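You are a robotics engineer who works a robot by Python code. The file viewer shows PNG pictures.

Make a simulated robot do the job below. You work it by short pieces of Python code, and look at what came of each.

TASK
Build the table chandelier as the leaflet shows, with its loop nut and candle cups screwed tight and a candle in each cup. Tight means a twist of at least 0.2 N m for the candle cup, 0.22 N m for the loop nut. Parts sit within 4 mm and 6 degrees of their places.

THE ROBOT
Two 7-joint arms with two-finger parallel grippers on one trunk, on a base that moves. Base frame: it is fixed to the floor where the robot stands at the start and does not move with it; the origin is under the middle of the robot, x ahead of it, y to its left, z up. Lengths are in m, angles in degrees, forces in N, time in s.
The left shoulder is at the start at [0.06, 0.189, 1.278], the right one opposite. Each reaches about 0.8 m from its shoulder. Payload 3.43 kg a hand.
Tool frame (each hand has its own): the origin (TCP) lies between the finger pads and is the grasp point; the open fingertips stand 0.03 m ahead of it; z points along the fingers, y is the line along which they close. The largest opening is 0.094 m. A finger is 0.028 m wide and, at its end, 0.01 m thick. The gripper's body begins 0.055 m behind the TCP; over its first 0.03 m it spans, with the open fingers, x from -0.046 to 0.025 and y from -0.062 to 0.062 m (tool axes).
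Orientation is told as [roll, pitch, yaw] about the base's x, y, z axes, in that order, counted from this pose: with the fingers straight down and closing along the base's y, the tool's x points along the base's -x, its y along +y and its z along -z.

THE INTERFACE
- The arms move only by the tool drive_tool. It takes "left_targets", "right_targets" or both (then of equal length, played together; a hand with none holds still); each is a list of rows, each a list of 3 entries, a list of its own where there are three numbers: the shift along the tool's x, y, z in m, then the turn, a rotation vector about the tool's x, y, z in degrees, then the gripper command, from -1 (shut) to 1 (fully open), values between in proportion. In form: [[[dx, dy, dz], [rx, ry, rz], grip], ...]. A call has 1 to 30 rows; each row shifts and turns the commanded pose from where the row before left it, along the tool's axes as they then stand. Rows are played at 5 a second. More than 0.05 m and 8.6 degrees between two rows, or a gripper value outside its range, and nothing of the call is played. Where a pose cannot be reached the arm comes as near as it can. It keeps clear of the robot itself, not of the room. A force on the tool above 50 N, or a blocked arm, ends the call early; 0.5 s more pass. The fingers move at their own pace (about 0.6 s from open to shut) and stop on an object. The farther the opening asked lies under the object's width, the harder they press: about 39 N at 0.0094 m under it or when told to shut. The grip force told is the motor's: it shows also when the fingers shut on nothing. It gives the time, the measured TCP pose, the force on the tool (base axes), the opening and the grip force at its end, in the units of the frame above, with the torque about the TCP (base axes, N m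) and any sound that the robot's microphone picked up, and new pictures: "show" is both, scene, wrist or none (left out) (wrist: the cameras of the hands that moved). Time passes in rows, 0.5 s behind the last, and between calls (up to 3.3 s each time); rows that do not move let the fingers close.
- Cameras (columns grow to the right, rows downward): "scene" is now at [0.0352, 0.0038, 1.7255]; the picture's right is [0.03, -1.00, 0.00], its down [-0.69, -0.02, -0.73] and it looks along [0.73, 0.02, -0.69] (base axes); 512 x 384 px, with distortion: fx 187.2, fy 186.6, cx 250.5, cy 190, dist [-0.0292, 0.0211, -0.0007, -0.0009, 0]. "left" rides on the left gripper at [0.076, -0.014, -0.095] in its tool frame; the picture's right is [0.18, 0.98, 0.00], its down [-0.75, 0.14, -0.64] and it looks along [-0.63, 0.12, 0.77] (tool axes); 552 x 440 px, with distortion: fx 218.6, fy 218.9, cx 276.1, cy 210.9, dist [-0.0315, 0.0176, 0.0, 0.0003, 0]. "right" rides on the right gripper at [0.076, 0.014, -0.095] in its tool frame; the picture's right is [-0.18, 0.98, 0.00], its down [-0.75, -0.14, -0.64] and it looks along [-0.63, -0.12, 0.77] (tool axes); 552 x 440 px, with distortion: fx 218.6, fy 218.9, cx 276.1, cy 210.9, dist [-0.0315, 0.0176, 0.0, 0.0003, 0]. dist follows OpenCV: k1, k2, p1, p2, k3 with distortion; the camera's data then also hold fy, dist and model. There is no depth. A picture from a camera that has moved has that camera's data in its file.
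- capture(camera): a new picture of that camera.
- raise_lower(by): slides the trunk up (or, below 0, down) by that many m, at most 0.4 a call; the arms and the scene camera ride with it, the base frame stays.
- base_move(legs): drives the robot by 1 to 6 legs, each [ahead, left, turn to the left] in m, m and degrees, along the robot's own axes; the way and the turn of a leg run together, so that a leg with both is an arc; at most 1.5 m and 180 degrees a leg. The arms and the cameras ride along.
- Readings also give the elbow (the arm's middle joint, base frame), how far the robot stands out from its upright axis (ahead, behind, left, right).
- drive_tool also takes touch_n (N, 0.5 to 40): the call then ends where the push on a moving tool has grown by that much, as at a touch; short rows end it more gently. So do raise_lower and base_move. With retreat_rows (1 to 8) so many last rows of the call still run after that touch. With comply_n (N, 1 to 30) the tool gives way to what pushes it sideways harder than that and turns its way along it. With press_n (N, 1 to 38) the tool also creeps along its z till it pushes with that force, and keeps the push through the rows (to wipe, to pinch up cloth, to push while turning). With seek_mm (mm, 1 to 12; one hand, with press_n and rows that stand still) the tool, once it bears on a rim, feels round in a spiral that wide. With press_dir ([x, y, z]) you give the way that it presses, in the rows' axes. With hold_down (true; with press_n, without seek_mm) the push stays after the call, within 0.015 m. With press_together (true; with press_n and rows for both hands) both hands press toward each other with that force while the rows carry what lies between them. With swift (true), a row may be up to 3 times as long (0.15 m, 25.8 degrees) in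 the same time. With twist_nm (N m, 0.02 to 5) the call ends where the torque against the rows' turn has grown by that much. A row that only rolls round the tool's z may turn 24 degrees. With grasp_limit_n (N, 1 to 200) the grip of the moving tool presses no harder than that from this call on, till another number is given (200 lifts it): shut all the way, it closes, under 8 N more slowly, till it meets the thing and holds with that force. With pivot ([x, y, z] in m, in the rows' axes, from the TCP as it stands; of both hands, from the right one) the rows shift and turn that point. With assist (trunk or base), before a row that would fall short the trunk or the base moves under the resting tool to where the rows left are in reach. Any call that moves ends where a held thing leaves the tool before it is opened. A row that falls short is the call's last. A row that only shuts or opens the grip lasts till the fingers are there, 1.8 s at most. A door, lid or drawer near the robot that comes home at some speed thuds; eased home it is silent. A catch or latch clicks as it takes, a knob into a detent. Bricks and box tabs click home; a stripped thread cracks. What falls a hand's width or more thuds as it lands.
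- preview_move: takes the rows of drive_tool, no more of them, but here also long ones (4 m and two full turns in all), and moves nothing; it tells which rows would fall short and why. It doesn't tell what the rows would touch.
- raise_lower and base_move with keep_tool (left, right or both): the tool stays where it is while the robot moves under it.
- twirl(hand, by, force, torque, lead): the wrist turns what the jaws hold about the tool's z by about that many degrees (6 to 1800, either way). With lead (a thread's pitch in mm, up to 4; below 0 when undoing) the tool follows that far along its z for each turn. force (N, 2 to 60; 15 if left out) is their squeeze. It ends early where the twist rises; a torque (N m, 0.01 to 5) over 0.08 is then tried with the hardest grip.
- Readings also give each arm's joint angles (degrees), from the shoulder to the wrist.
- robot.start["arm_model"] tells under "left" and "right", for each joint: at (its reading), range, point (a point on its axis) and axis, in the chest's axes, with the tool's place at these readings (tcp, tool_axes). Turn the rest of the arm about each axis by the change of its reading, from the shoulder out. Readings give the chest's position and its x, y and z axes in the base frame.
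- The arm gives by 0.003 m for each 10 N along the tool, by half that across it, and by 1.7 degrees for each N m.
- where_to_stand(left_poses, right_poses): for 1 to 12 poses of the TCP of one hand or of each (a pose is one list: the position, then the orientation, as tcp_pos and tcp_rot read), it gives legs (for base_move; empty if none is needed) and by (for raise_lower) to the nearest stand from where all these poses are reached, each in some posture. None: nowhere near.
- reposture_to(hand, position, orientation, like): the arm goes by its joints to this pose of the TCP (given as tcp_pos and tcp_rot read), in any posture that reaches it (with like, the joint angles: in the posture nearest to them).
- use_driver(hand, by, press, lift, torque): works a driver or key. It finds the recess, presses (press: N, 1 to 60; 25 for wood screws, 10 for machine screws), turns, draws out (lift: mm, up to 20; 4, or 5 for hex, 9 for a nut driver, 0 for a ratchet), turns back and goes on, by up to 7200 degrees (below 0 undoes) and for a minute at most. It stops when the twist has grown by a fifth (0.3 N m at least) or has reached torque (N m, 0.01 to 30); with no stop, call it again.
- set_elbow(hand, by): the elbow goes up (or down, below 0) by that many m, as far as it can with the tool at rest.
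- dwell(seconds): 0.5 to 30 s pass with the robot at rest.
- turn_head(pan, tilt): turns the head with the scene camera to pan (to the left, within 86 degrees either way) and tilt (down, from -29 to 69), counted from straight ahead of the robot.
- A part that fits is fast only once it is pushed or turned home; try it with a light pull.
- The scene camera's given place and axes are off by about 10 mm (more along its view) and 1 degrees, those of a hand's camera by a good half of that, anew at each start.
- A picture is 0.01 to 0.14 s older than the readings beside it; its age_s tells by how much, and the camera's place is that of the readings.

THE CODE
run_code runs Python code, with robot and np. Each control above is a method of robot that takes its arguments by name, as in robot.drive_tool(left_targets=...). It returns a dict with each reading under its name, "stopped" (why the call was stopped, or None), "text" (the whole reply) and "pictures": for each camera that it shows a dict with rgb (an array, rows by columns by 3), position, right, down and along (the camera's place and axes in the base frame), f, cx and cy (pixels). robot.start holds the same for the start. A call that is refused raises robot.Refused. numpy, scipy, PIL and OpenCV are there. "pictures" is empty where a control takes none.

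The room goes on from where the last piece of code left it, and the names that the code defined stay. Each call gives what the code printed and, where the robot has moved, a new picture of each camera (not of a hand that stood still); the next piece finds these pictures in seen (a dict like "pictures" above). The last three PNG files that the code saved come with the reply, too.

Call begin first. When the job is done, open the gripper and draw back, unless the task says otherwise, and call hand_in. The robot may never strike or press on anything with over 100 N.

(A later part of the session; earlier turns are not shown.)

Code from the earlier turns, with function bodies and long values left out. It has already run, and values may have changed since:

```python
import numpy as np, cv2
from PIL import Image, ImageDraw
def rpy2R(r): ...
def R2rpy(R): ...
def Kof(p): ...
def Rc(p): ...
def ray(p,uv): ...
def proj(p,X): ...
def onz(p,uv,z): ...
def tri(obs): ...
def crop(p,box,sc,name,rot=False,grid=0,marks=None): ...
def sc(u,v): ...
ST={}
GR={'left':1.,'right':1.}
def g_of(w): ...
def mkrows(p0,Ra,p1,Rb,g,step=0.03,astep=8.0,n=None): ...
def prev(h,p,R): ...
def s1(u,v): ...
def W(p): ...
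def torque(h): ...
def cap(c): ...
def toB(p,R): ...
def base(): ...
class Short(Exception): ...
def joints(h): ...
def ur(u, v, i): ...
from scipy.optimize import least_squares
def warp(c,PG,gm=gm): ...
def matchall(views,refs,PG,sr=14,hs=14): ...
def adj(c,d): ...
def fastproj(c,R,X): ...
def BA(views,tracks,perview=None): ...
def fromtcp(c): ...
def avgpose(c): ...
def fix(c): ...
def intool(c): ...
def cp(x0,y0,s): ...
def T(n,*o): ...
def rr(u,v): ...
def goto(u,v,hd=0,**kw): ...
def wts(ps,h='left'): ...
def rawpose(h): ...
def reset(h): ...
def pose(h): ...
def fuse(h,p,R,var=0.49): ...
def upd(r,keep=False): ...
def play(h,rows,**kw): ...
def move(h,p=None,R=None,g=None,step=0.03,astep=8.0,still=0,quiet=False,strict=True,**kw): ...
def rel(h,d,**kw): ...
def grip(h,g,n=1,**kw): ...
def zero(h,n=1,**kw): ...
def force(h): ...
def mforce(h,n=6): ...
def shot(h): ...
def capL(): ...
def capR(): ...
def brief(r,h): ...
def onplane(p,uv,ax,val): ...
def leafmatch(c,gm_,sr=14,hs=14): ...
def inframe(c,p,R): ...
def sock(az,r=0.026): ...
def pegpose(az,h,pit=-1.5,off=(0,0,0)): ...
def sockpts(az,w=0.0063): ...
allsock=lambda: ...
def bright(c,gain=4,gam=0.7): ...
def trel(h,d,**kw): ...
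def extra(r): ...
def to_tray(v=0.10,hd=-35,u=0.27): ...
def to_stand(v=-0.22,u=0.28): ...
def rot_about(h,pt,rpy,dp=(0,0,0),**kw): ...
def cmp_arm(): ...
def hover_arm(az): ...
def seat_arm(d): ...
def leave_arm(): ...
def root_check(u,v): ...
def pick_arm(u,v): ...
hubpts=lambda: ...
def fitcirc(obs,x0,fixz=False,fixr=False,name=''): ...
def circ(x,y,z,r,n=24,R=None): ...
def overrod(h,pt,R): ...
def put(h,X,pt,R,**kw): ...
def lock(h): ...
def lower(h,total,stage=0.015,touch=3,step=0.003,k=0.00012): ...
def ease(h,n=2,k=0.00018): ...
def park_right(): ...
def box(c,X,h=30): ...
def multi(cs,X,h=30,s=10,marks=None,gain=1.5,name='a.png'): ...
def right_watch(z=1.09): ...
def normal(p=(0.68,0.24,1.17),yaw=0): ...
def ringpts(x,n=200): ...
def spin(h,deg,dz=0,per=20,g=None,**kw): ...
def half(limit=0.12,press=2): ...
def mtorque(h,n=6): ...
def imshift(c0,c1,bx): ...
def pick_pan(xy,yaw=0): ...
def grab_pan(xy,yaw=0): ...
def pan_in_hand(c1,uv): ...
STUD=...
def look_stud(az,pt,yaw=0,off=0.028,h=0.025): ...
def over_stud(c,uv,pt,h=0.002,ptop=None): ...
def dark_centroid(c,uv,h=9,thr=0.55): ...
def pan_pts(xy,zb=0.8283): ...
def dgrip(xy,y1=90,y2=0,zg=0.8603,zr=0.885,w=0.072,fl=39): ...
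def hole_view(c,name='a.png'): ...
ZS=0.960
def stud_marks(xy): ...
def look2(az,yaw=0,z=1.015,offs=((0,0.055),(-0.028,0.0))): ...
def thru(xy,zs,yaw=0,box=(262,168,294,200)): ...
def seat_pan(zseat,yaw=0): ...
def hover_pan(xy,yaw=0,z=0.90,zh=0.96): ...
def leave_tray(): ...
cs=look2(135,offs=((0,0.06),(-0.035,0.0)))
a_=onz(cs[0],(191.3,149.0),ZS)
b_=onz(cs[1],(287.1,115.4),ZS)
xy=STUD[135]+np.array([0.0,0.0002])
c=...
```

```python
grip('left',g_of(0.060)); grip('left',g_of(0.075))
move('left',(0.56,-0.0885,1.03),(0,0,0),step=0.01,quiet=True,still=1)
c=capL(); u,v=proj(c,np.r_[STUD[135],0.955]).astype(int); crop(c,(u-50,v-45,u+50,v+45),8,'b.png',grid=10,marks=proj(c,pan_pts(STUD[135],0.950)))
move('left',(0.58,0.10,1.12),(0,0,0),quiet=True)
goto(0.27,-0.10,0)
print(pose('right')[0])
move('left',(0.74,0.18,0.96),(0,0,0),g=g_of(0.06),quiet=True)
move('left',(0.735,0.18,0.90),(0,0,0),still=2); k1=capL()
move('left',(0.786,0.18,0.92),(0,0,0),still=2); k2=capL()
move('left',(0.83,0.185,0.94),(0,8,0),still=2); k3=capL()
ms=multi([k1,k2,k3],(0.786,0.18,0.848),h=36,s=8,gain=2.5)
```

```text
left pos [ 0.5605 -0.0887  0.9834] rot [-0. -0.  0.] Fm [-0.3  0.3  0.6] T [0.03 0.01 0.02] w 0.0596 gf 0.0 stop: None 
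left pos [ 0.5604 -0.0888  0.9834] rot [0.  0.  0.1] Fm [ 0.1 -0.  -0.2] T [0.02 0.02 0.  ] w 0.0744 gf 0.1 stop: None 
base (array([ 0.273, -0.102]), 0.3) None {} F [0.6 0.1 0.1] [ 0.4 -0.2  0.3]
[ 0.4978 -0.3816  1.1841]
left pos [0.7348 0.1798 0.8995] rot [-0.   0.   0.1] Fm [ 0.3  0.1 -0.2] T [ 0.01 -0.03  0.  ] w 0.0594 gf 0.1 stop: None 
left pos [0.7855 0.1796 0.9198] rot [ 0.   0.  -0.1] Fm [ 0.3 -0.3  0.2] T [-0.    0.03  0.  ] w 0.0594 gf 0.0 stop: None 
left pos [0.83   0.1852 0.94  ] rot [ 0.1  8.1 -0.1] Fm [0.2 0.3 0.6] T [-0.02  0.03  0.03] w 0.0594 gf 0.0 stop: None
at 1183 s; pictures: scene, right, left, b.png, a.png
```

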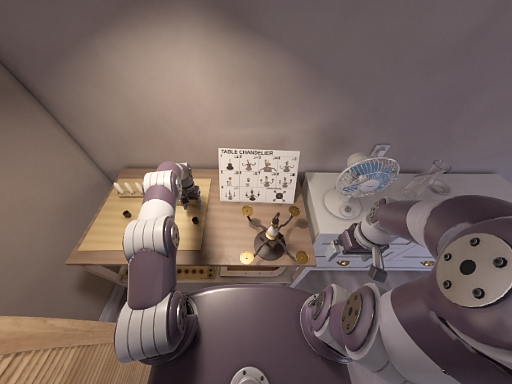

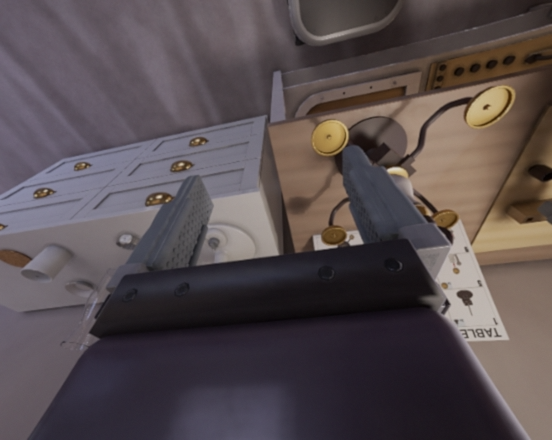

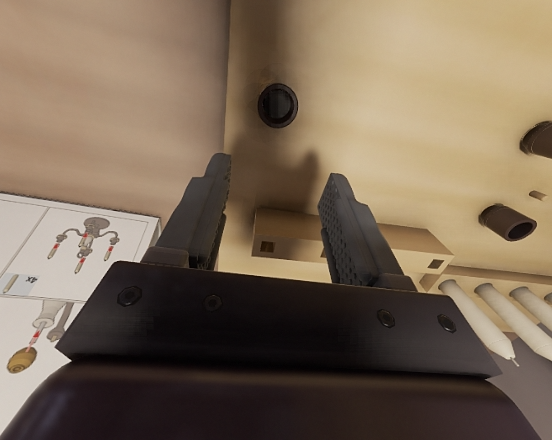

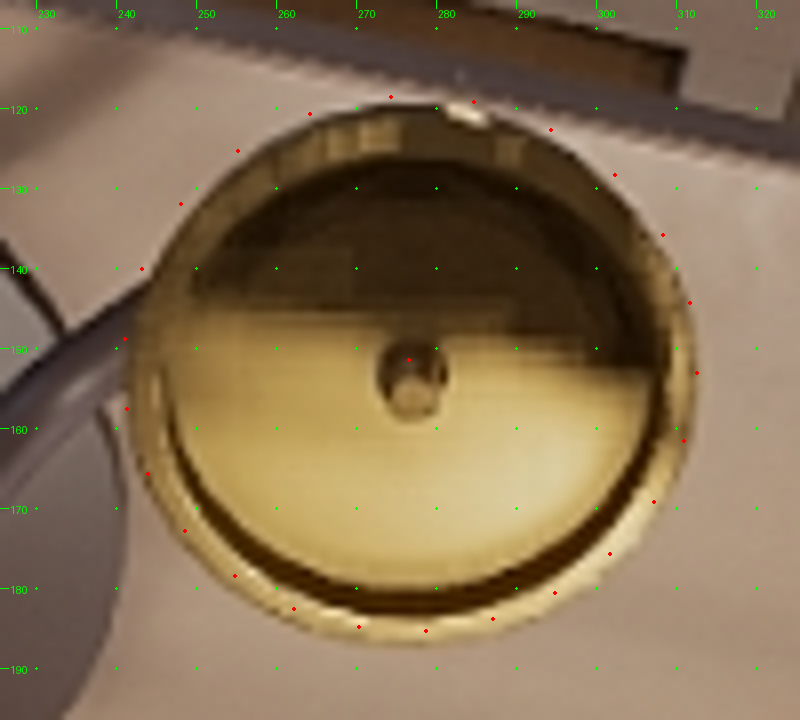

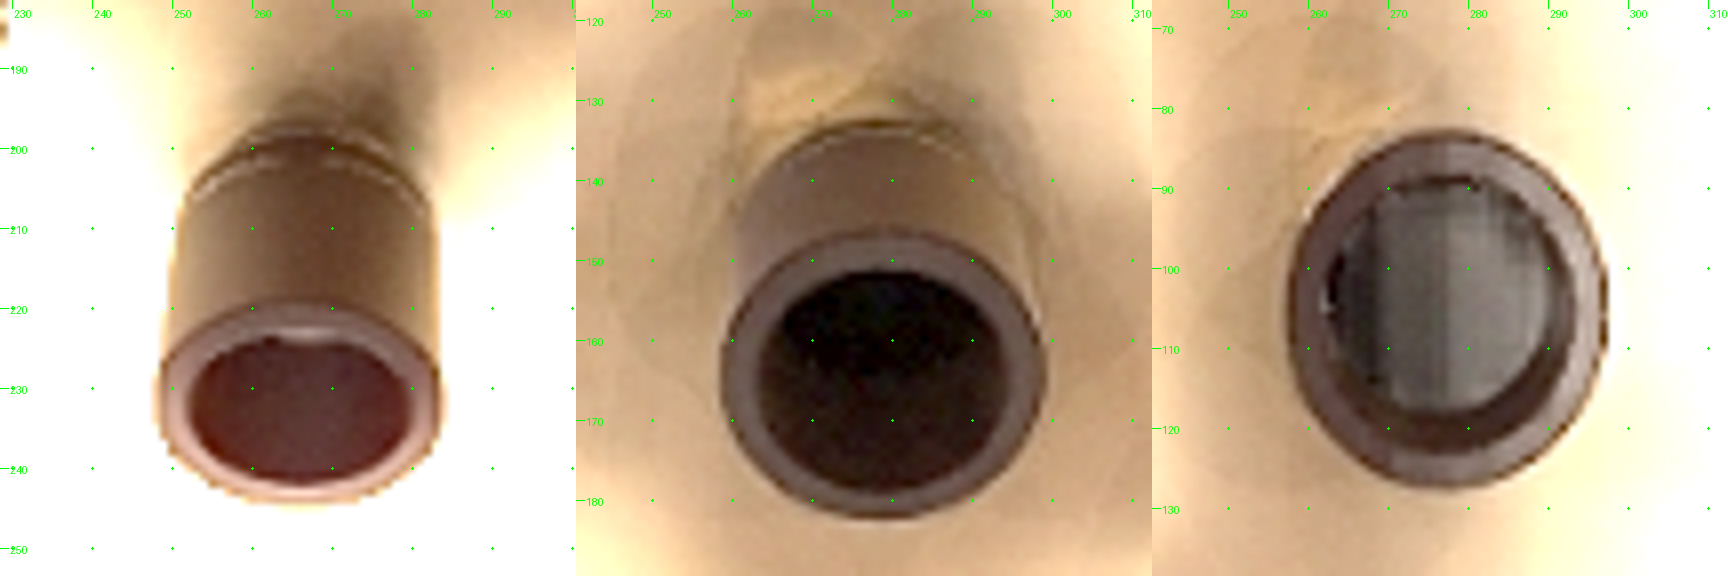

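```python
def fit_ext(obs,x0,fix={}):
    # obs: (c,(left,right,top,bottom)) ; x=(u,v,z,r)
    idx=[i for i in range(4) if i not in fix]
    def full(y):
        x=np.array(x0,float)
        for k,v in fix.items(): x[k]=v
        x[idx]=y; return x
    def res(y):
        x=full(y); o=[]
        for c,e in obs:
            q=proj(c,circ(*x,n=180)); m=[q[:,0].min(),q[:,0].max(),q[:,1].min(),q[:,1].max()]
            o+=[a-b for a,b in zip(m,e) if b is not None]
        return np.array(o)
    s=least_squares(res,np.array(x0,float)[idx],x_scale=0.001,diff_step=1e-4); x=full(s.x); print(x.round(4),s.fun.round(1)); return x
xo=fit_ext([(k1,(248.3,283.8,219.3,244.2)),(k2,(258.5,299.3,146.0,182.4)),(k3,(257.3,297.5,82.5,127.5))],(0.786,0.18,0.863,0.015))
xi=fit_ext([(k1,(252,280,223,242)),(k2,(263.3,294.5,151,178.7)),(k3,(262,293.4,88.3,123.4))],(0.786,0.18,0.863,0.011))
mk=np.vstack([circ(xo[0],xo[1],xo[2],xo[3]),circ(xo[0],xo[1],0.8283,0.010),circ(xo[0],xo[1],0.838,xo[3])])
ms=multi([k1,k2,k3],(0.786,0.18,0.848),h=36,s=8,gain=2.0,marks=mk)
```

```text
[0.7863 0.1803 0.8645 0.0147] [-1.1 -0.2 -0.1  0.6 -0.4 -1.1 -0.4 -0.6  1.1  1.5  0.6 -0. ]
[0.7865 0.1803 0.8647 0.0114] [-0.6 -0.4 -0.2  0.5 -0.6 -0.7 -0.5 -0.2  1.1  1.1  0.6 -0.2]
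at 1183 s; pictures: a.png
```

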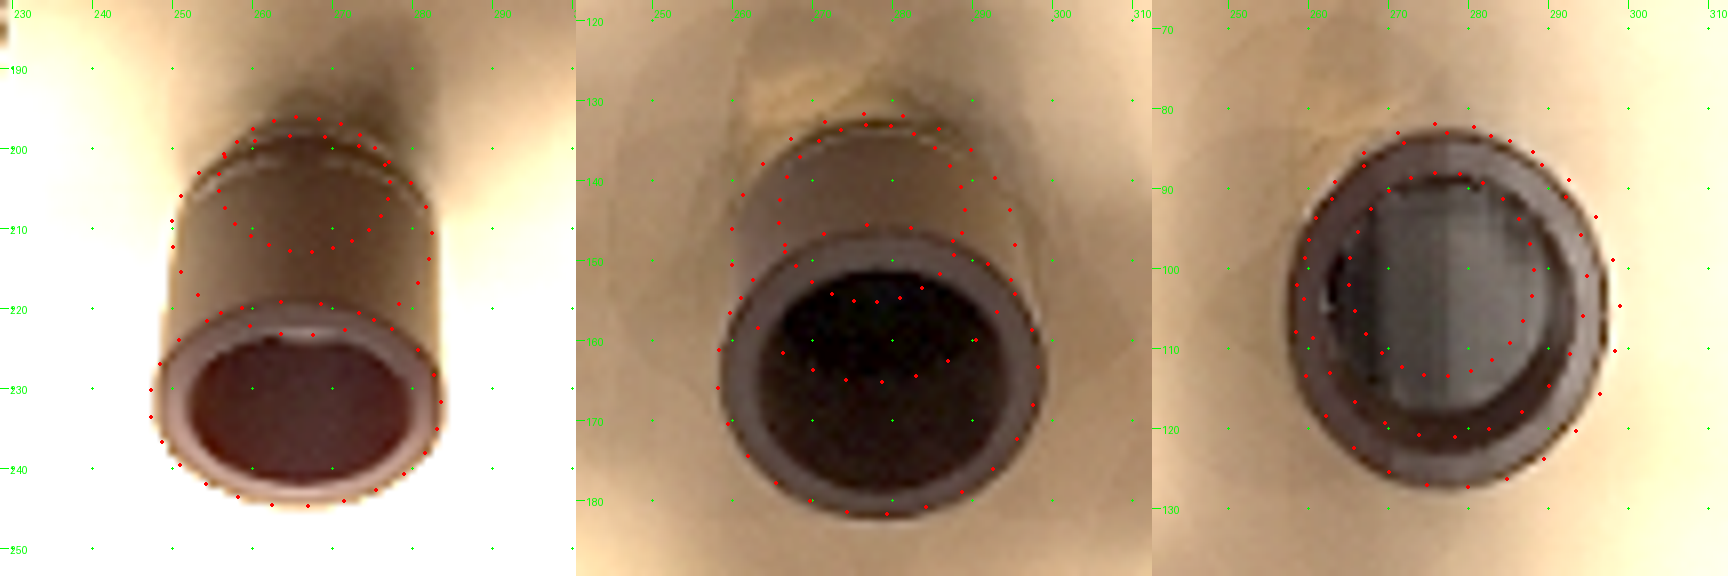

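```python
CUPH=0.0362; CUPR=0.0145
def grab_cup(xy,yaw=0,zg=0.8703,w=0.05):
    move('left',(xy[0],xy[1],0.905),(0,0,yaw),g=g_of(w),quiet=True)
    r=move('left',(xy[0],xy[1],zg),(0,0,yaw),step=0.004,still=2,touch_n=4); assert not r['stopped']
    c0=capL()
    grip('left',-1,grasp_limit_n=8); zero('left',2); grip('left',-1,n=2,grasp_limit_n=30)
    z0=pose('left')[0][2]
    move('left',(xy[0],xy[1],zg+0.03),(0,0,yaw),step=0.006,still=2)
    c=capL(); return c0,c,z0
def cup_view(c,zt,name='a.png',off=(0,0)):
    p,R=c['tcp']; pts=np.vstack([circ(off[0],off[1],zt,CUPR,n=24),circ(off[0],off[1],zt,0.0113,n=24)])@R.T+p
    im=crop(bright(c,2.0,0.8),(240,170,320,240),11,name,grid=10,marks=proj(c,pts))
move('left',(0.79,0.18,0.93),(0,0,0),quiet=True)
c0,c,z0=grab_cup((0.7863,0.1803)); zt=z0-0.8645; print(zt); cup_view(c,zt)
```

```text
left pos [0.7866 0.1803 0.8703] rot [-0. -0. -0.] Fm [-0.5  0.3 -0. ] T [-0.01 -0.02  0.02] w 0.0498 gf 0.1 stop: None 
left pos [0.7869 0.1803 0.87  ] rot [-0. -0.  0.] Fm [0.1 0.1 0.1] T [ 0.02 -0.03  0.  ] w 0.029 gf 10.5 stop: None 
left pos [0.7869 0.1803 0.87  ] rot [-0. -0.  0.] Fm [-0.2 -0.1  0.4] T [-0.01  0.03  0.04] w 0.0293 gf 26.9 stop: None 
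left pos [0.7862 0.1802 0.9   ] rot [-0.  0. -0.] Fm [-0.3 -0.1 -0.8] T [-0.01 -0.03  0.01] w 0.0292 gf 27.0 stop: None 
0.005521810327686838
at 1192 s; pictures: scene, left, a.png
```

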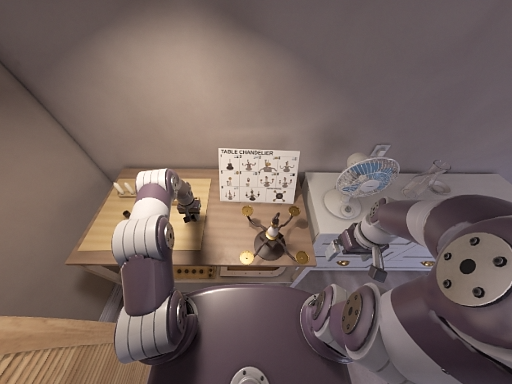

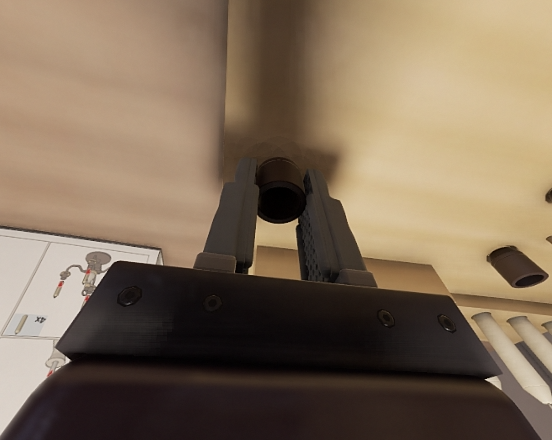

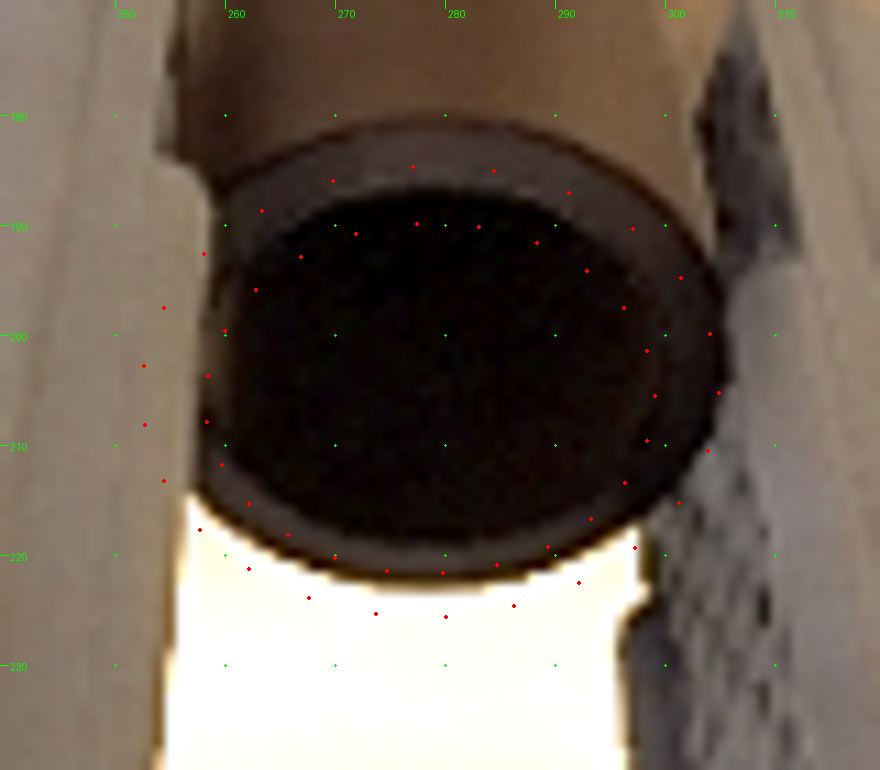

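```python
cin=c
move('left',(0.7863,0.1803,0.876),(0,0,0),step=0.008,quiet=True)
r=move('left',(0.7863,0.1803,0.868),(0,0,0),step=0.001,still=2,touch_n=2.5)
grip('left',g_of(0.036)); grip('left',g_of(0.060))
rs=[capL()]; js=[list(ST['left_joint angles'])]
for a in(90,-90,-90,90):
    play('left',[[[0,0,0],[0,0,a/5],GR['left']]]*5+[[[0,0,0],[0,0,0],GR['left']]]*2); rs.append(capL()); js.append(list(ST['left_joint angles']))
print(np.array(js)); print([ (c['tcp'][0].round(4),R2rpy(c['tcp'][1]).round(1)) for c in rs])
def strip(cs,box,s,name='a.png',gain=2.0,grid=10,marks=None):
    ims=[crop(bright(c,gain,0.8),box,s,None,grid=grid,marks=None if marks is None else marks(c)) for c in cs]
    w_=ims[0].size[0]; im=Image.new('RGB',(w_*len(ims),ims[0].size[1]))
    for i,m in enumerate(ims): im.paste(m,(w_*i,0))
    im.save(name)
strip([rs[0],rs[1],rs[3]],(246,170,314,232),9)
```

```text
left pos [0.7854 0.1802 0.8693] rot [-0.2  0.1 -0.1] F [ 1.3 -0.7 -0.1] T [-0.02 -0.   -0.03] w 0.0292 gf 27.2 stop: stopped in row 9 (left hand): the force on the tool changed by as much as was asked; the commanded pose now lies on the row's line, as far along as the tool got 
left pos [0.7854 0.1802 0.8693] rot [-0.2  0.1 -0.1] Fm [ 0.2 -0.2  0. ] T [-0.02  0.02 -0.03] w 0.0361 gf 0.0 stop: None 
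left pos [0.7854 0.1802 0.8693] rot [-0.2  0.1 -0.1] Fm [ 0.2  0.2 -0.4] T [0.   0.   0.01] w 0.0599 gf 0.1 stop: None 
[[  11.1   63.1   26.7   61.3    0.4   29.1  -11.6]
 [  11.    62.9   27.    61.3    0.1   29.2 -101.5]
 [  11.    63.    27.    61.2    0.1   29.   -11.1]
 [  11.    63.    26.9   61.2    0.2   29.    78.5]
 [  11.1   62.6   27.2   61.4    0.6   28.9  -11.9]]
[(array([0.7856, 0.1807, 0.8695]), array([-0.2,  0.2, -0. ])), (array([0.785 , 0.1791, 0.8695]), array([ -0.3,  -0.2, -90.2])), (array([0.7849, 0.1798, 0.8692]), array([-0.1,  0.3,  0.1])), (array([0.7849, 0.1799, 0.8699]), array([ 0.2,  0.1, 90. ])), (array([0.7855, 0.1796, 0.8702]), array([-0.3,  0. , -0. ]))]
at 1203 s; pictures: scene, left, a.png
```

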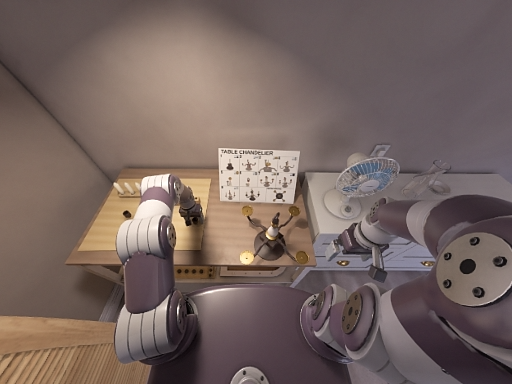

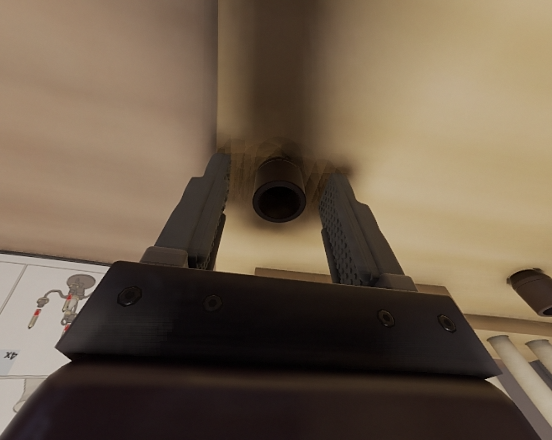

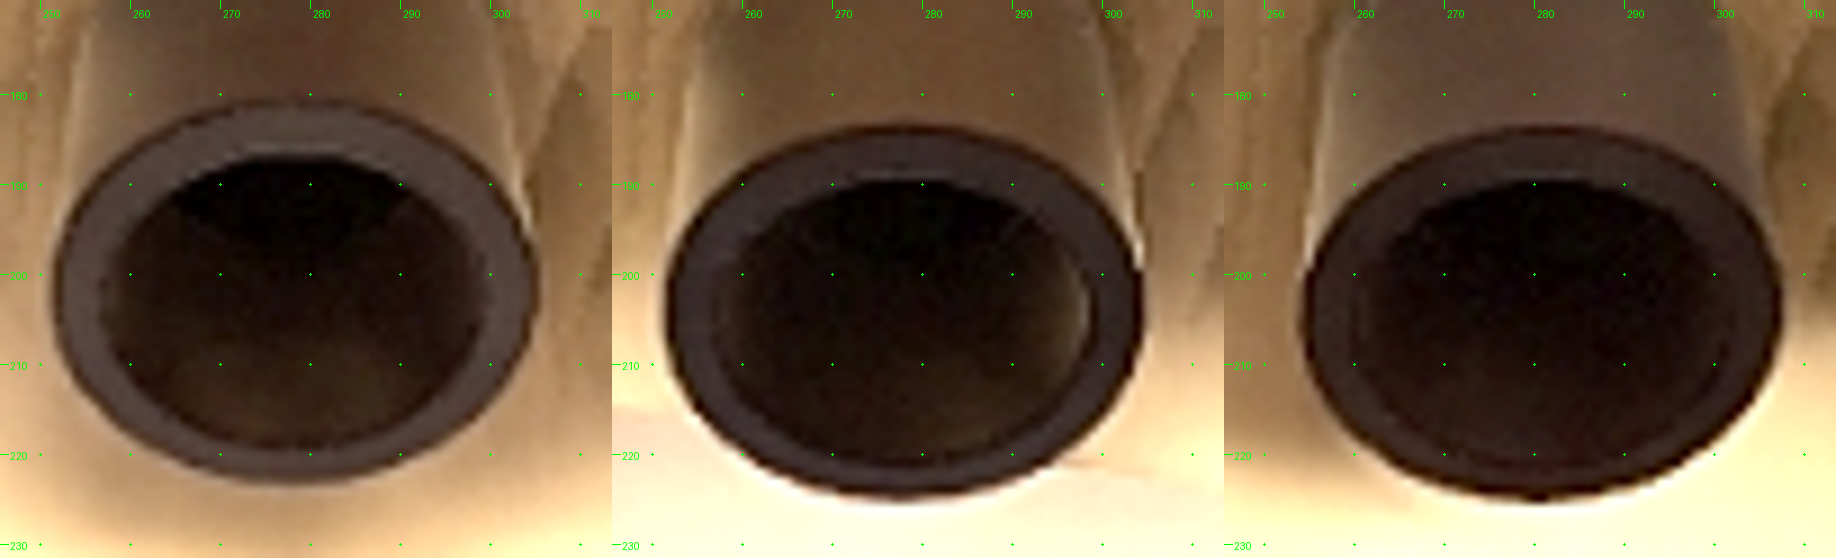

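```python
def toolcam(c):
    p,R=c['tcp']; q=dict(c); q['position']=R.T@(c['position']-p)
    for k in('right','down','along'): q[k]=R.T@c[k]
    return q
ct=toolcam(rs[0])
xx=fit_ext([(ct,(252.6,306.2,183.2,225.3))],(0.001,0.001,0.006,0.015),fix={0:0.0})
for c_,e in((rs[0],(251.2,305.5,180.5,223.4)),(rs[1],(251.2,304.7,183.1,225.3)),(rs[3],(254.0,307.7,183.3,225.3))):
    fit_ext([(toolcam(c_),e)],(0.001,0.001,0.006,0.015),fix={2:xx[2],3:xx[3]})
    fit_ext([(toolcam(c_),e)],(0.001,0.001,0.006,0.015),fix={3:xx[3]})
print([c['tcp'][0][2]-xx[2] for c in rs])
```

```text
[0.     0.0005 0.0063 0.0149] [-0.  0.  0. -0.]
[ 0.0015 -0.0004  0.0063  0.0149] [ 0.1 -0.1  0.  -0.1]
[ 0.0017 -0.0005  0.006   0.0149] [ 0. -0. -0.  0.]
[-0.0001 -0.0003  0.0063  0.0149] [-0.1  0.1  0.1 -0.1]
[-0.0002 -0.0003  0.0064  0.0149] [-0.1  0.1  0.1 -0.1]
[0.0001 0.0013 0.0063 0.0149] [ 0. -0. -0.  0.]
[0.0002 0.0012 0.0063 0.0149] [ 0. -0. -0.  0.]
[np.float64(0.8631715372670882), np.float64(0.8632270998254326), np.float64(0.8628998823229689), np.float64(0.8635611650657139), np.float64(0.8638953597234721)]
at 1203 s; pictures: none, as the robot has not moved
```

```python
CUPR=0.0149; CUPH=0.035
from scipy.ndimage import map_coordinates, gaussian_filter
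def rimfit(c,x0,r=CUPR,arcs=((100,260),),sr=3.0,it=3,show=None,fixz=None,sign=1):
    # outer silhouette of the far half of the rim (dark inside, light outside) + inner edge of the near half; c in any frame with z 'up or down'
    g=np.log(gaussian_filter(c['rgb'].astype(float).mean(2),0.5)+6); x=np.array(x0,float)
    def pts(x,rad,a): return np.c_[x[0]+rad*np.cos(a),x[1]+rad*np.sin(a),np.full(len(a),x[2])]
    sets=[(r,np.radians(np.arange(125,236,5.))),(RIN,np.radians(np.arange(-50,51,5.))),(RIN,np.radians(np.arange(130,231,5.)))]
    for k in range(it):
        O=[]
        for rad,a in sets:
            q=proj(c,pts(x,rad,a)); q2=proj(c,pts(x,rad,a+0.01)); cq=proj(c,x[:3]); t=q2-q; n=np.c_[t[:,1],-t[:,0]]; n/=np.linalg.norm(n,axis=1)[:,None]; n*=np.sign(((q-cq)*n).sum(1))[:,None]
            s=np.arange(-sr,sr+0.01,0.1)*(1 if k==0 else 0.5)
            P=q[:,None,:]+s[None,:,None]*n[:,None,:]
            f=lambda P: map_coordinates(g,[P[...,1],P[...,0]],order=3)
            d=f(P+0.5*n[:,None,:])-f(P-0.5*n[:,None,:]); j=d.argmax(1)
            O.append((rad,a,P[np.arange(len(a)),j],n,d.max(1)))
        def res(y):
            return np.concatenate([((proj(c,pts(y if fixz is None else np.r_[y[:2],fixz],rad,a))-P)*n).sum(1)*np.clip(w/0.2,0,1) for rad,a,P,n,w in O])
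        s_=least_squares(res,x,x_scale=0.001,diff_step=None,loss='soft_l1',f_scale=0.3,jac='3-point'); x=s_.x
        if fixz is not None: x[2]=fixz
    return x,np.sqrt(np.mean(s_.fun**2))
for RIN in(0.0110,0.0112,0.0114):
    print(RIN,[tuple(np.round(v,4) if np.ndim(v) else round(v,2) for v in rimfit(toolcam(c_),x0)) for c_,x0 in((rs[0],(0.001,0,0.0063)),(rs[1],(0,0,0.0063)),(rs[3],(0,0.001,0.0063)),(cin,(0.001,0,0.0063)))])
```

```text
0.011 [(array([ 0.0022, -0.0007,  0.0052]), np.float64(0.58)), (array([ 0.0002, -0.0005,  0.0058]), np.float64(0.66)), (array([0.0009, 0.0011, 0.0053]), np.float64(0.72)), (array([ 0.0022, -0.0003,  0.0056]), np.float64(0.57))]
0.0112 [(array([ 0.0015, -0.0006,  0.006 ]), np.float64(0.43)), (array([-0.0005, -0.0003,  0.0065]), np.float64(0.52)), (array([0.0002, 0.0012, 0.006 ]), np.float64(0.57)), (array([ 0.0014, -0.0001,  0.0065]), np.float64(0.46))]
0.0114 [(array([ 0.0007, -0.0004,  0.0069]), np.float64(0.29)), (array([-0.0012, -0.0002,  0.0073]), np.float64(0.4)), (array([-0.0005,  0.0014,  0.0068]), np.float64(0.45)), (array([0.0006, 0.    , 0.0075]), np.float64(0.38))]
at 1203 s; pictures: none, as the robot has not moved
```

```python
RIN=0.0112; AX=np.array([-0.0001,0.0003])
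def cup_in_tool(c,zt,x0=(0,0),name='a.png'):
    t=toolcam(c); x,e=rimfit(t,(x0[0],x0[1],zt),sr=4.0,it=4)
    pts=np.vstack([circ(*x,CUPR,n=24),circ(*x,RIN,n=24)]); u,v=proj(t,x).astype(int)
    if name: crop(bright(c,2.0,0.8),(u-36,v-32,u+36,v+32),10,name,grid=10,marks=proj(t,pts))
    print('cup in tool',x.round(4),'rms',round(e,2)); return x
def centre_on_cup(zt,n=3,tol=0.0005):
    for i in range(n):
        x=cup_in_tool(capL(),zt); d=x[:2]-AX
        if np.linalg.norm(d)<tol or i==n-1: break
        play('left',[[[float(d[0]),float(d[1]),0],[0,0,0],GR['left']]]+[[[0,0,0],[0,0,0],GR['left']]]*2)
    return x
grip('left',g_of(0.042))
x=centre_on_cup(0.0063)
grip('left',-1,grasp_limit_n=8); zero('left',2); grip('left',-1,n=2,grasp_limit_n=30)
rel('left',(0,0,0.03),step=0.006,still=2)
xin=cup_in_tool(capL(),0.0063)
```

```text
left pos [0.7854 0.1795 0.8702] rot [-0.3  0.1 -0. ] Fm [-0.2 -0.4  0.2] T [-0.01  0.    0.  ] w 0.0424 gf 0.2 stop: None 
cup in tool [ 0.0007 -0.0005  0.0068] rms 0.48
cup in tool [-0.0005  0.0008  0.0074] rms 0.46
cup in tool [-0.0006  0.0008  0.0071] rms 0.51
left pos [0.7849 0.1791 0.8702] rot [-0.3  0.1 -0.1] Fm [ 0.  -0.3  0.8] T [-0.02  0.02 -0.04] w 0.029 gf 7.1 stop: None 
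left pos [0.7849 0.1791 0.8702] rot [-0.3  0.1 -0.1] Fm [-0.1 -0.4  2.3] T [ 0.03 -0.02 -0.03] w 0.0287 gf 26.1 stop: None 
left pos [0.7849 0.1796 0.9001] rot [-0.3  0.1 -0.1] Fm [-0.1 -0.3 -0.5] T [0.   0.01 0.  ] w 0.0286 gf 26.0 stop: None 
cup in tool [-0.0004 -0.      0.0077] rms 0.55
at 1210 s; pictures: scene, left, a.png
```

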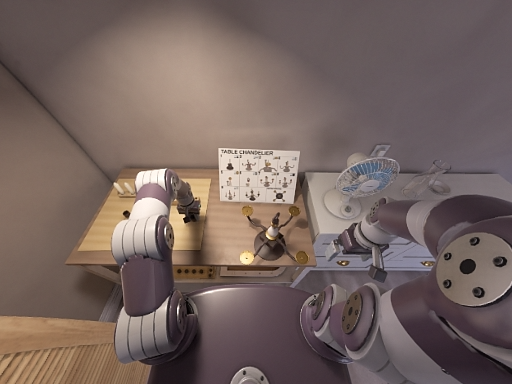

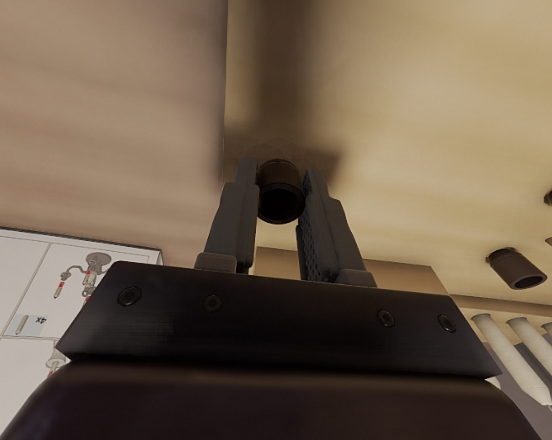

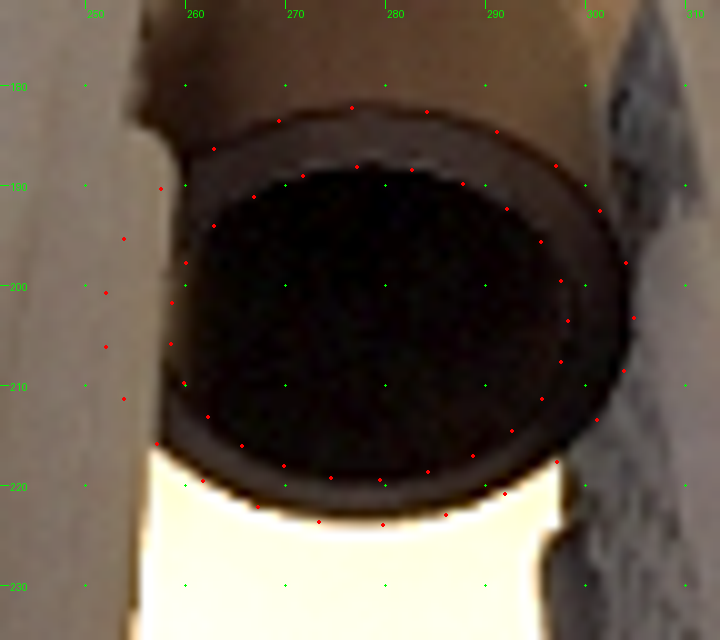

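```python
move('left',(0.785,0.15,1.04),(0,0,0),quiet=True)
move('left',(0.781,-0.03,1.04),(0,0,0),quiet=True)
cs=look2(45,z=1.018,offs=((0,0.045),(-0.03,0.0)))
def pan_marks(xy): return np.array([[xy[0],xy[1],ZS],[xy[0],xy[1],0.9527]])
ms=multi(cs,np.r_[STUD[45],0.957],h=16,s=20,marks=pan_marks(STUD[45]),gain=1.5); joints('left')
print([proj(c,np.r_[STUD[45],ZS]) for c in cs])
```

```text
[-20.6, 51.2, 19.1, 61.5, -0.1, 48.4, 20.5] elbow [ 0.601 -0.008  1.378] chest z 1.2576
[array([213.0005, 151.8437]), array([285.6587, 120.7201])]
at 1216 s; pictures: scene, left, a.png
```

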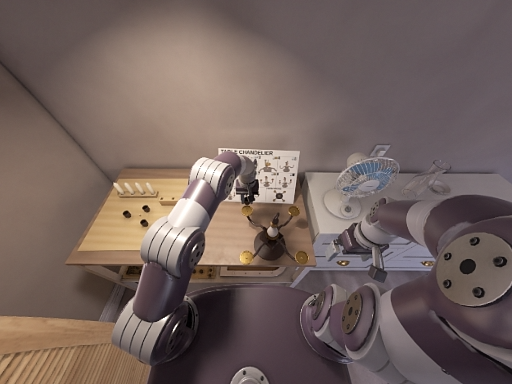

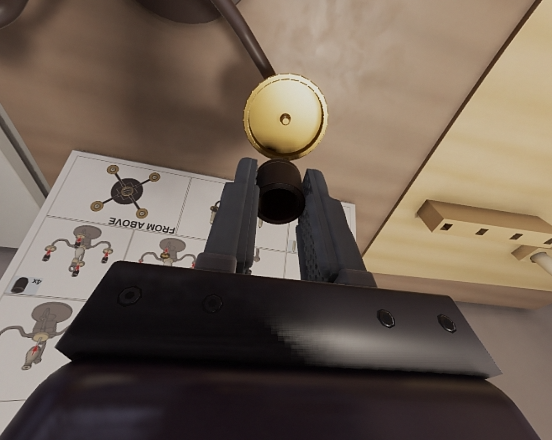

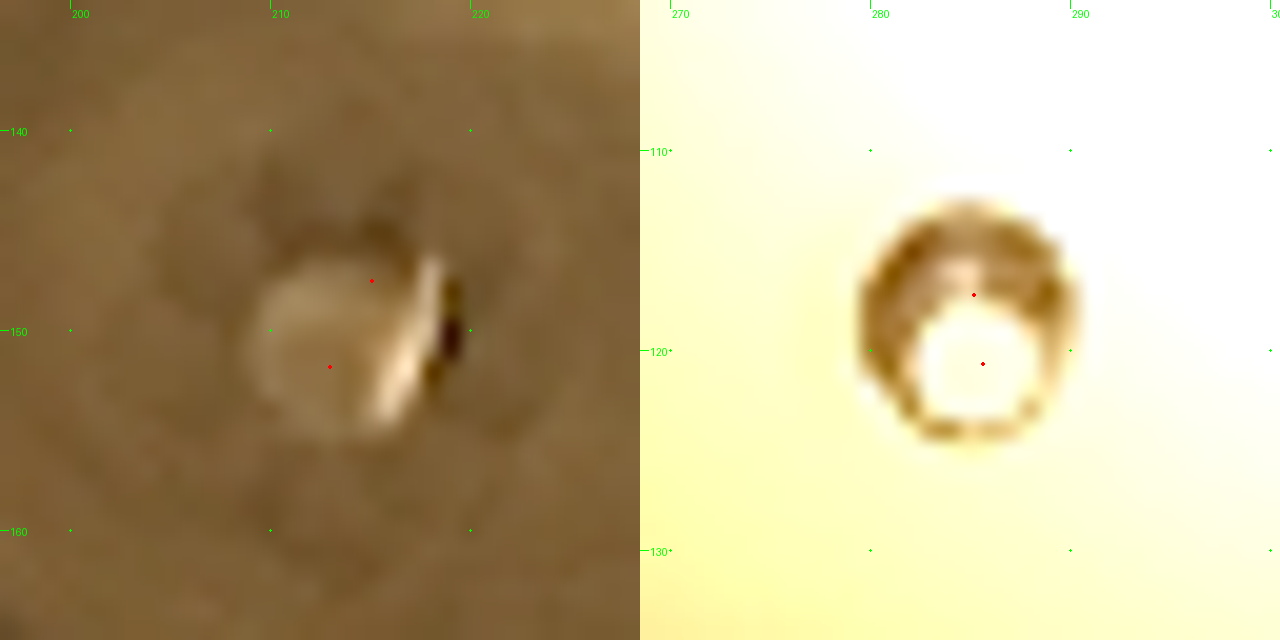

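```python
xy=STUD[45]+np.array([-0.0002,0])
move('left',(xy[0],xy[1],1.018),(0,0,0),quiet=True)
move('left',(xy[0],xy[1],1.007),(0,0,0),step=0.003,still=2)
r=move('left',(xy[0],xy[1],0.994),(0,0,0),step=0.0007,still=2,touch_n=2.5)
print(mforce('left').round(1),pose('left')[0],rawpose('left')[0])
c=capL(); crop(bright(c,1.5,0.8),(225,120,335,230),8,'a.png',grid=10)
```

```text
left pos [ 0.7811 -0.0879  1.0072] rot [0. 0. 0.] Fm [-0.3  0.1 -0.9] T [0.03 0.01 0.04] w 0.0286 gf 25.7 stop: None 
left pos [ 0.7808 -0.0891  1.0011] rot [0.1 0.1 0.1] F [ 3.2  1.6 -1.4] T [0.04 0.12 0.04] w 0.0287 gf 25.1 stop: stopped in row 11 (left hand): the force on the tool changed by as much as was asked; the commanded pose now lies on the row's line, as far along as the tool got 
[ 2.7  2.  -1. ] [ 0.7808 -0.0891  1.0011] [ 0.7807 -0.0891  1.0011]
at 1222 s; pictures: scene, left, a.png
```

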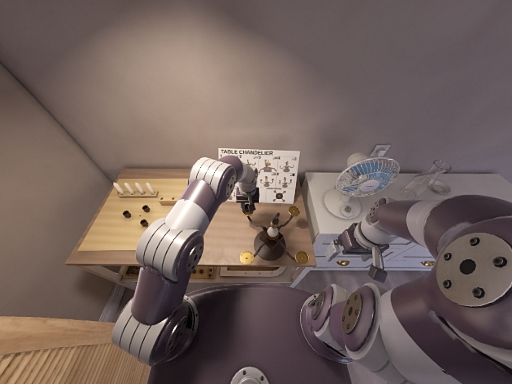

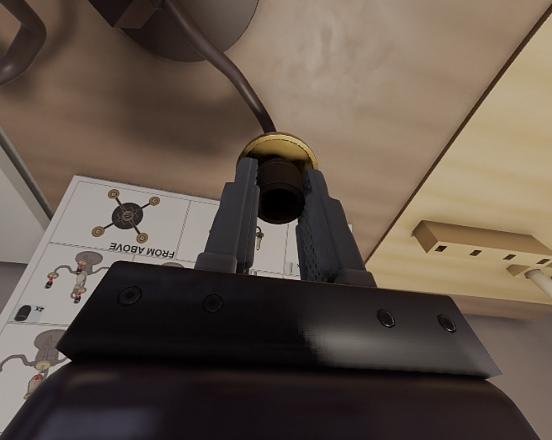

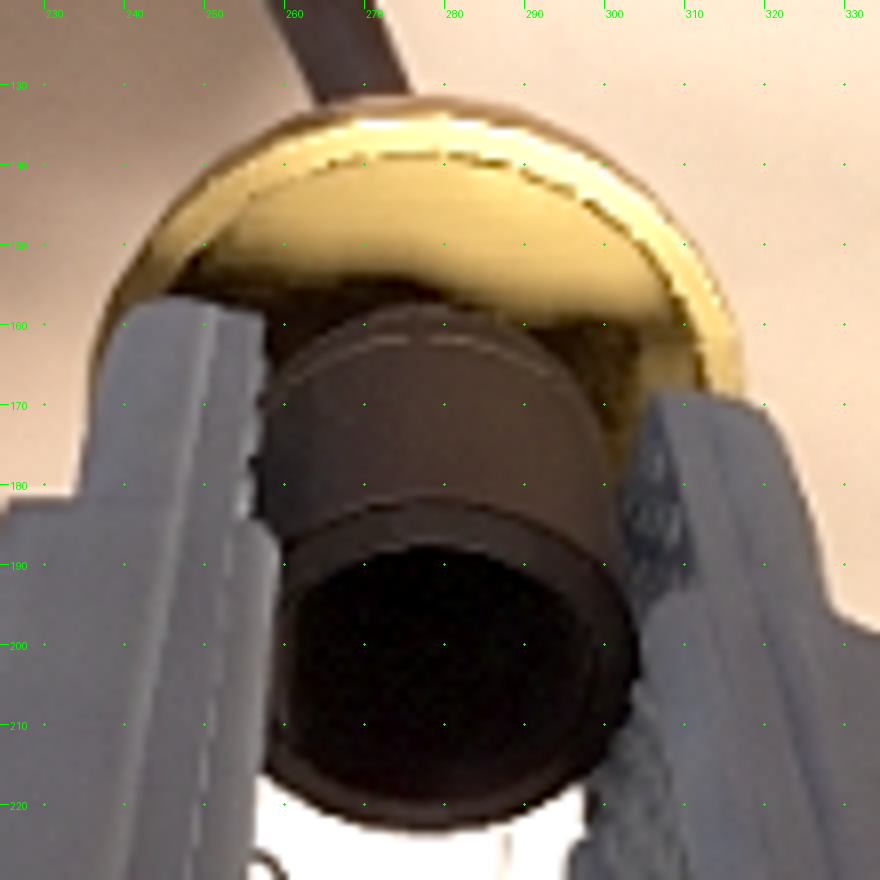

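```python
ease('left',2)
print(pose('left')[0],mforce('left').round(1))
for i in range(3):
    r=spin('left',55,per=14,press_n=2,twist_nm=0.12)
    print(i,pose('left')[0].round(4),R2rpy(pose('left')[1]).round(1),force('left').round(1),torque('left').round(2),r['stopped'])
    if r['stopped']: break
print(mforce('left').round(1),mtorque('left')); joints('left')
```

```text
eased [ 2.9  2.2 -0.9]
[ 0.782  -0.0873  1.0013] [ 1.7  1.9 -0.5]
0 [ 0.7825 -0.0907  1.0002] [  0.    0.2 -55.1] [ 0.8  2.3 -0.7] [ 0.01 -0.03  0.06] None
1 [ 0.7828 -0.0906  1.0001] [   0.1    0.1 -110. ] [2.6 4.3 0.5] [0.02 0.06 0.05] None
2 [ 0.783  -0.0907  0.9999] [   0.1    0.2 -165.1] [2.6 0.5 1.9] [0.01 0.03 0.01] None
[2.5 0.6 2.2] [-0.0255  0.0197  0.0383]
[-21.9, 46.7, 23.9, 68.1, 0.0, 41.1, -143.2] elbow [ 0.589 -0.011  1.387] chest z 1.2569
at 1233 s; pictures: scene, left
```

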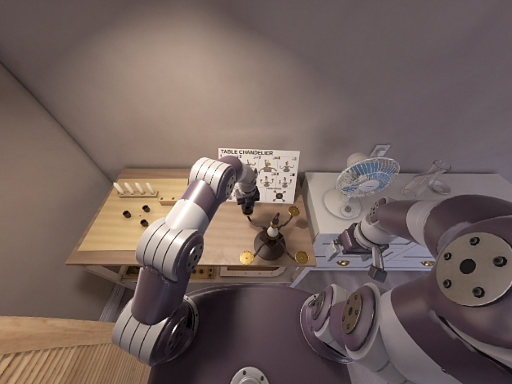

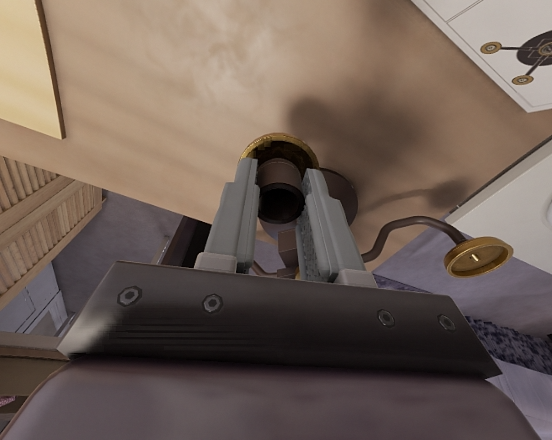

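```python
c=capL(); print(c['tcp'][0])
mk=np.vstack([pan_pts(STUD[a],0.950) for a in STUD]+[circ(0.6703,-0.1986,0.83,0.07)])
crop(bright(c,1.3,0.8),(220,110,530,300),4,'a.png',grid=0,marks=proj(c,mk))
cr=capR(); u,v=proj(cr,(0.67,-0.2,0.95)).astype(int); print(u,v)
crop(cr,(max(u-110,0),max(v-100,0),min(u+150,552),v+100),4,'b.png',marks=proj(cr,mk))
```

```text
[ 0.7819 -0.09    1.0001]
392 182
at 1233 s; pictures: a.png, b.png
```

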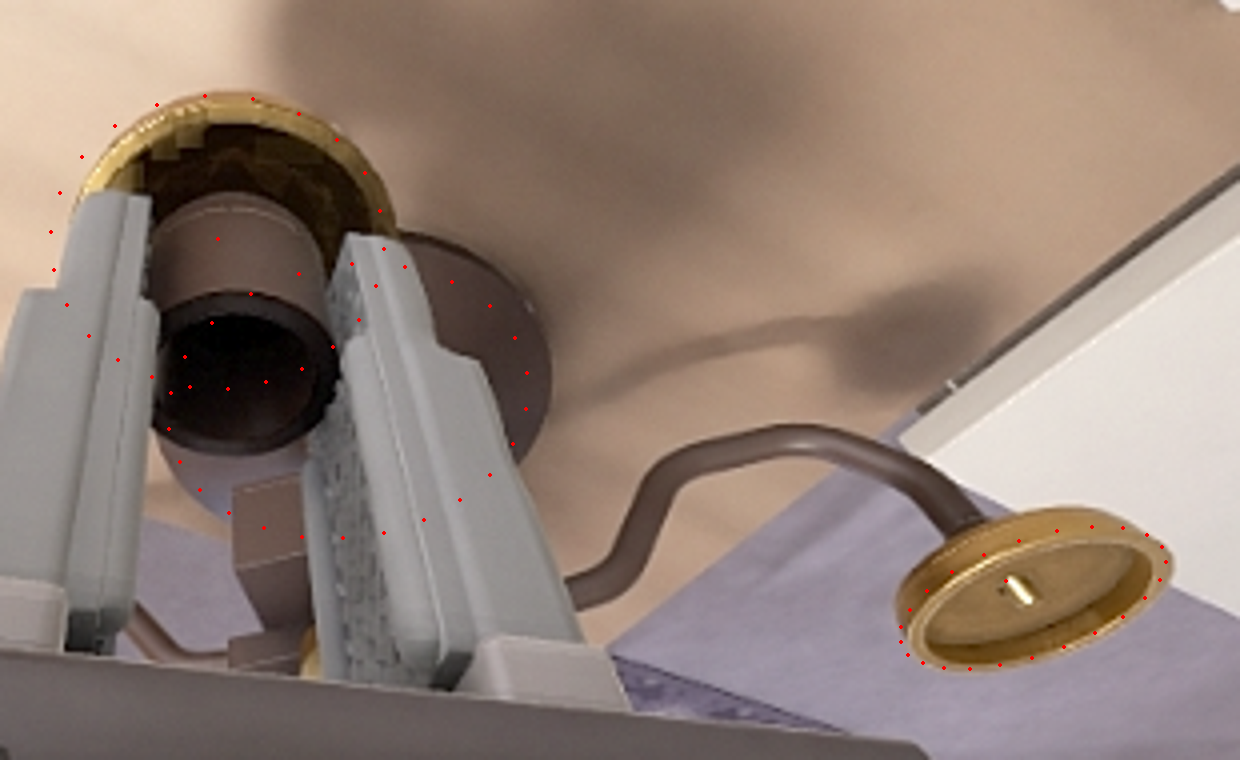

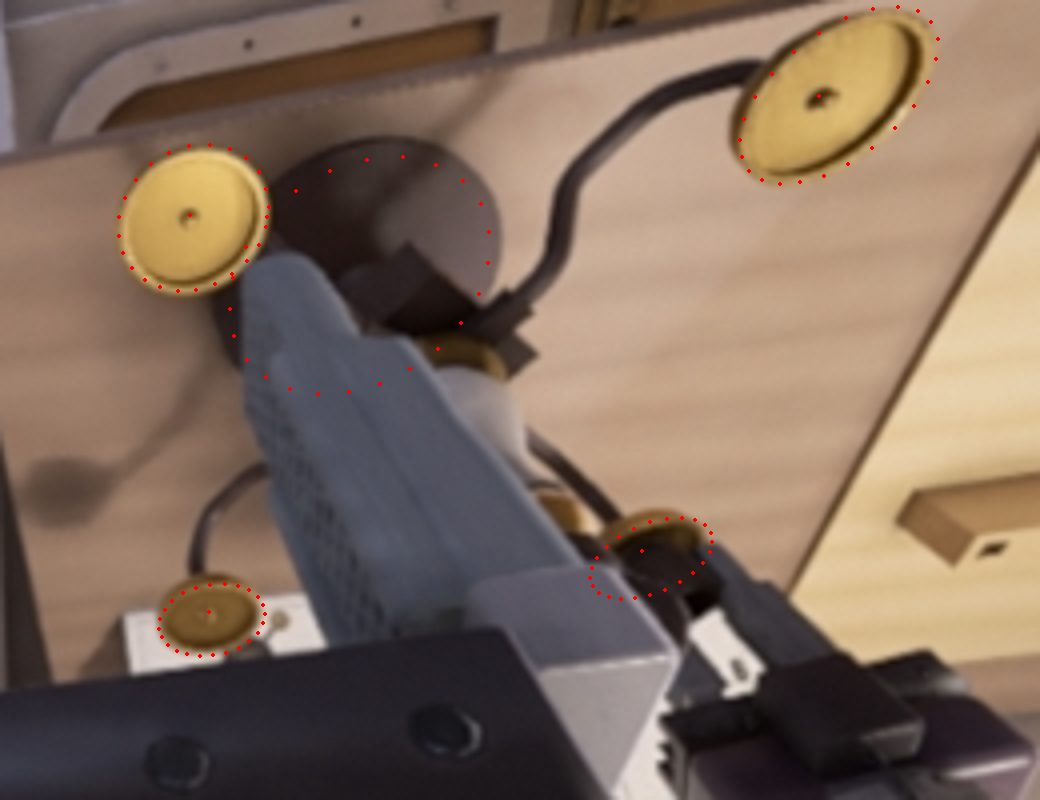

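```python
p=pose('left')[0]
move('left',(0.7812,-0.0882,p[2]),None,step=0.001,still=3)
print(mforce('left').round(1),rawpose('left')[0])
grip('left',g_of(0.033)); 
x=cup_in_tool(capL(),0.0077,name='b.png')
grip('left',g_of(0.040)); 
c=capL(); x=cup_in_tool(c,0.0077); p,R=c['tcp']; print('cup top W',(p+R@x).round(4))
```

```text
left pos [ 0.7813 -0.0881  1.0003] rot [   0.1    0.1 -165. ] Fm [ 1.7 -1.1  1.8] T [-0.1   0.05  0.01] w 0.0287 gf 24.6 stop: None 
[ 0.7 -0.7  2.4] [ 0.7813 -0.0874  1.001 ]
left pos [ 0.7814 -0.088   1.0002] rot [   0.1    0.1 -165. ] Fm [-0.2 -0.1  0.2] T [-0.02 -0.02 -0.01] w 0.0327 gf 0.1 stop: None 
cup in tool [-0.0012 -0.0003  0.0069] rms 0.62
left pos [ 0.7814 -0.0878  1.    ] rot [   0.1    0.2 -165. ] Fm [-0.1  0.2  0. ] T [ 0.02 -0.02 -0.01] w 0.0397 gf 0.1 stop: None 
cup in tool [-0.0016  0.0003  0.007 ] rms 0.47
cup top W [ 0.7799 -0.0884  0.9929]
at 1237 s; pictures: scene, left, b.png, a.png
```

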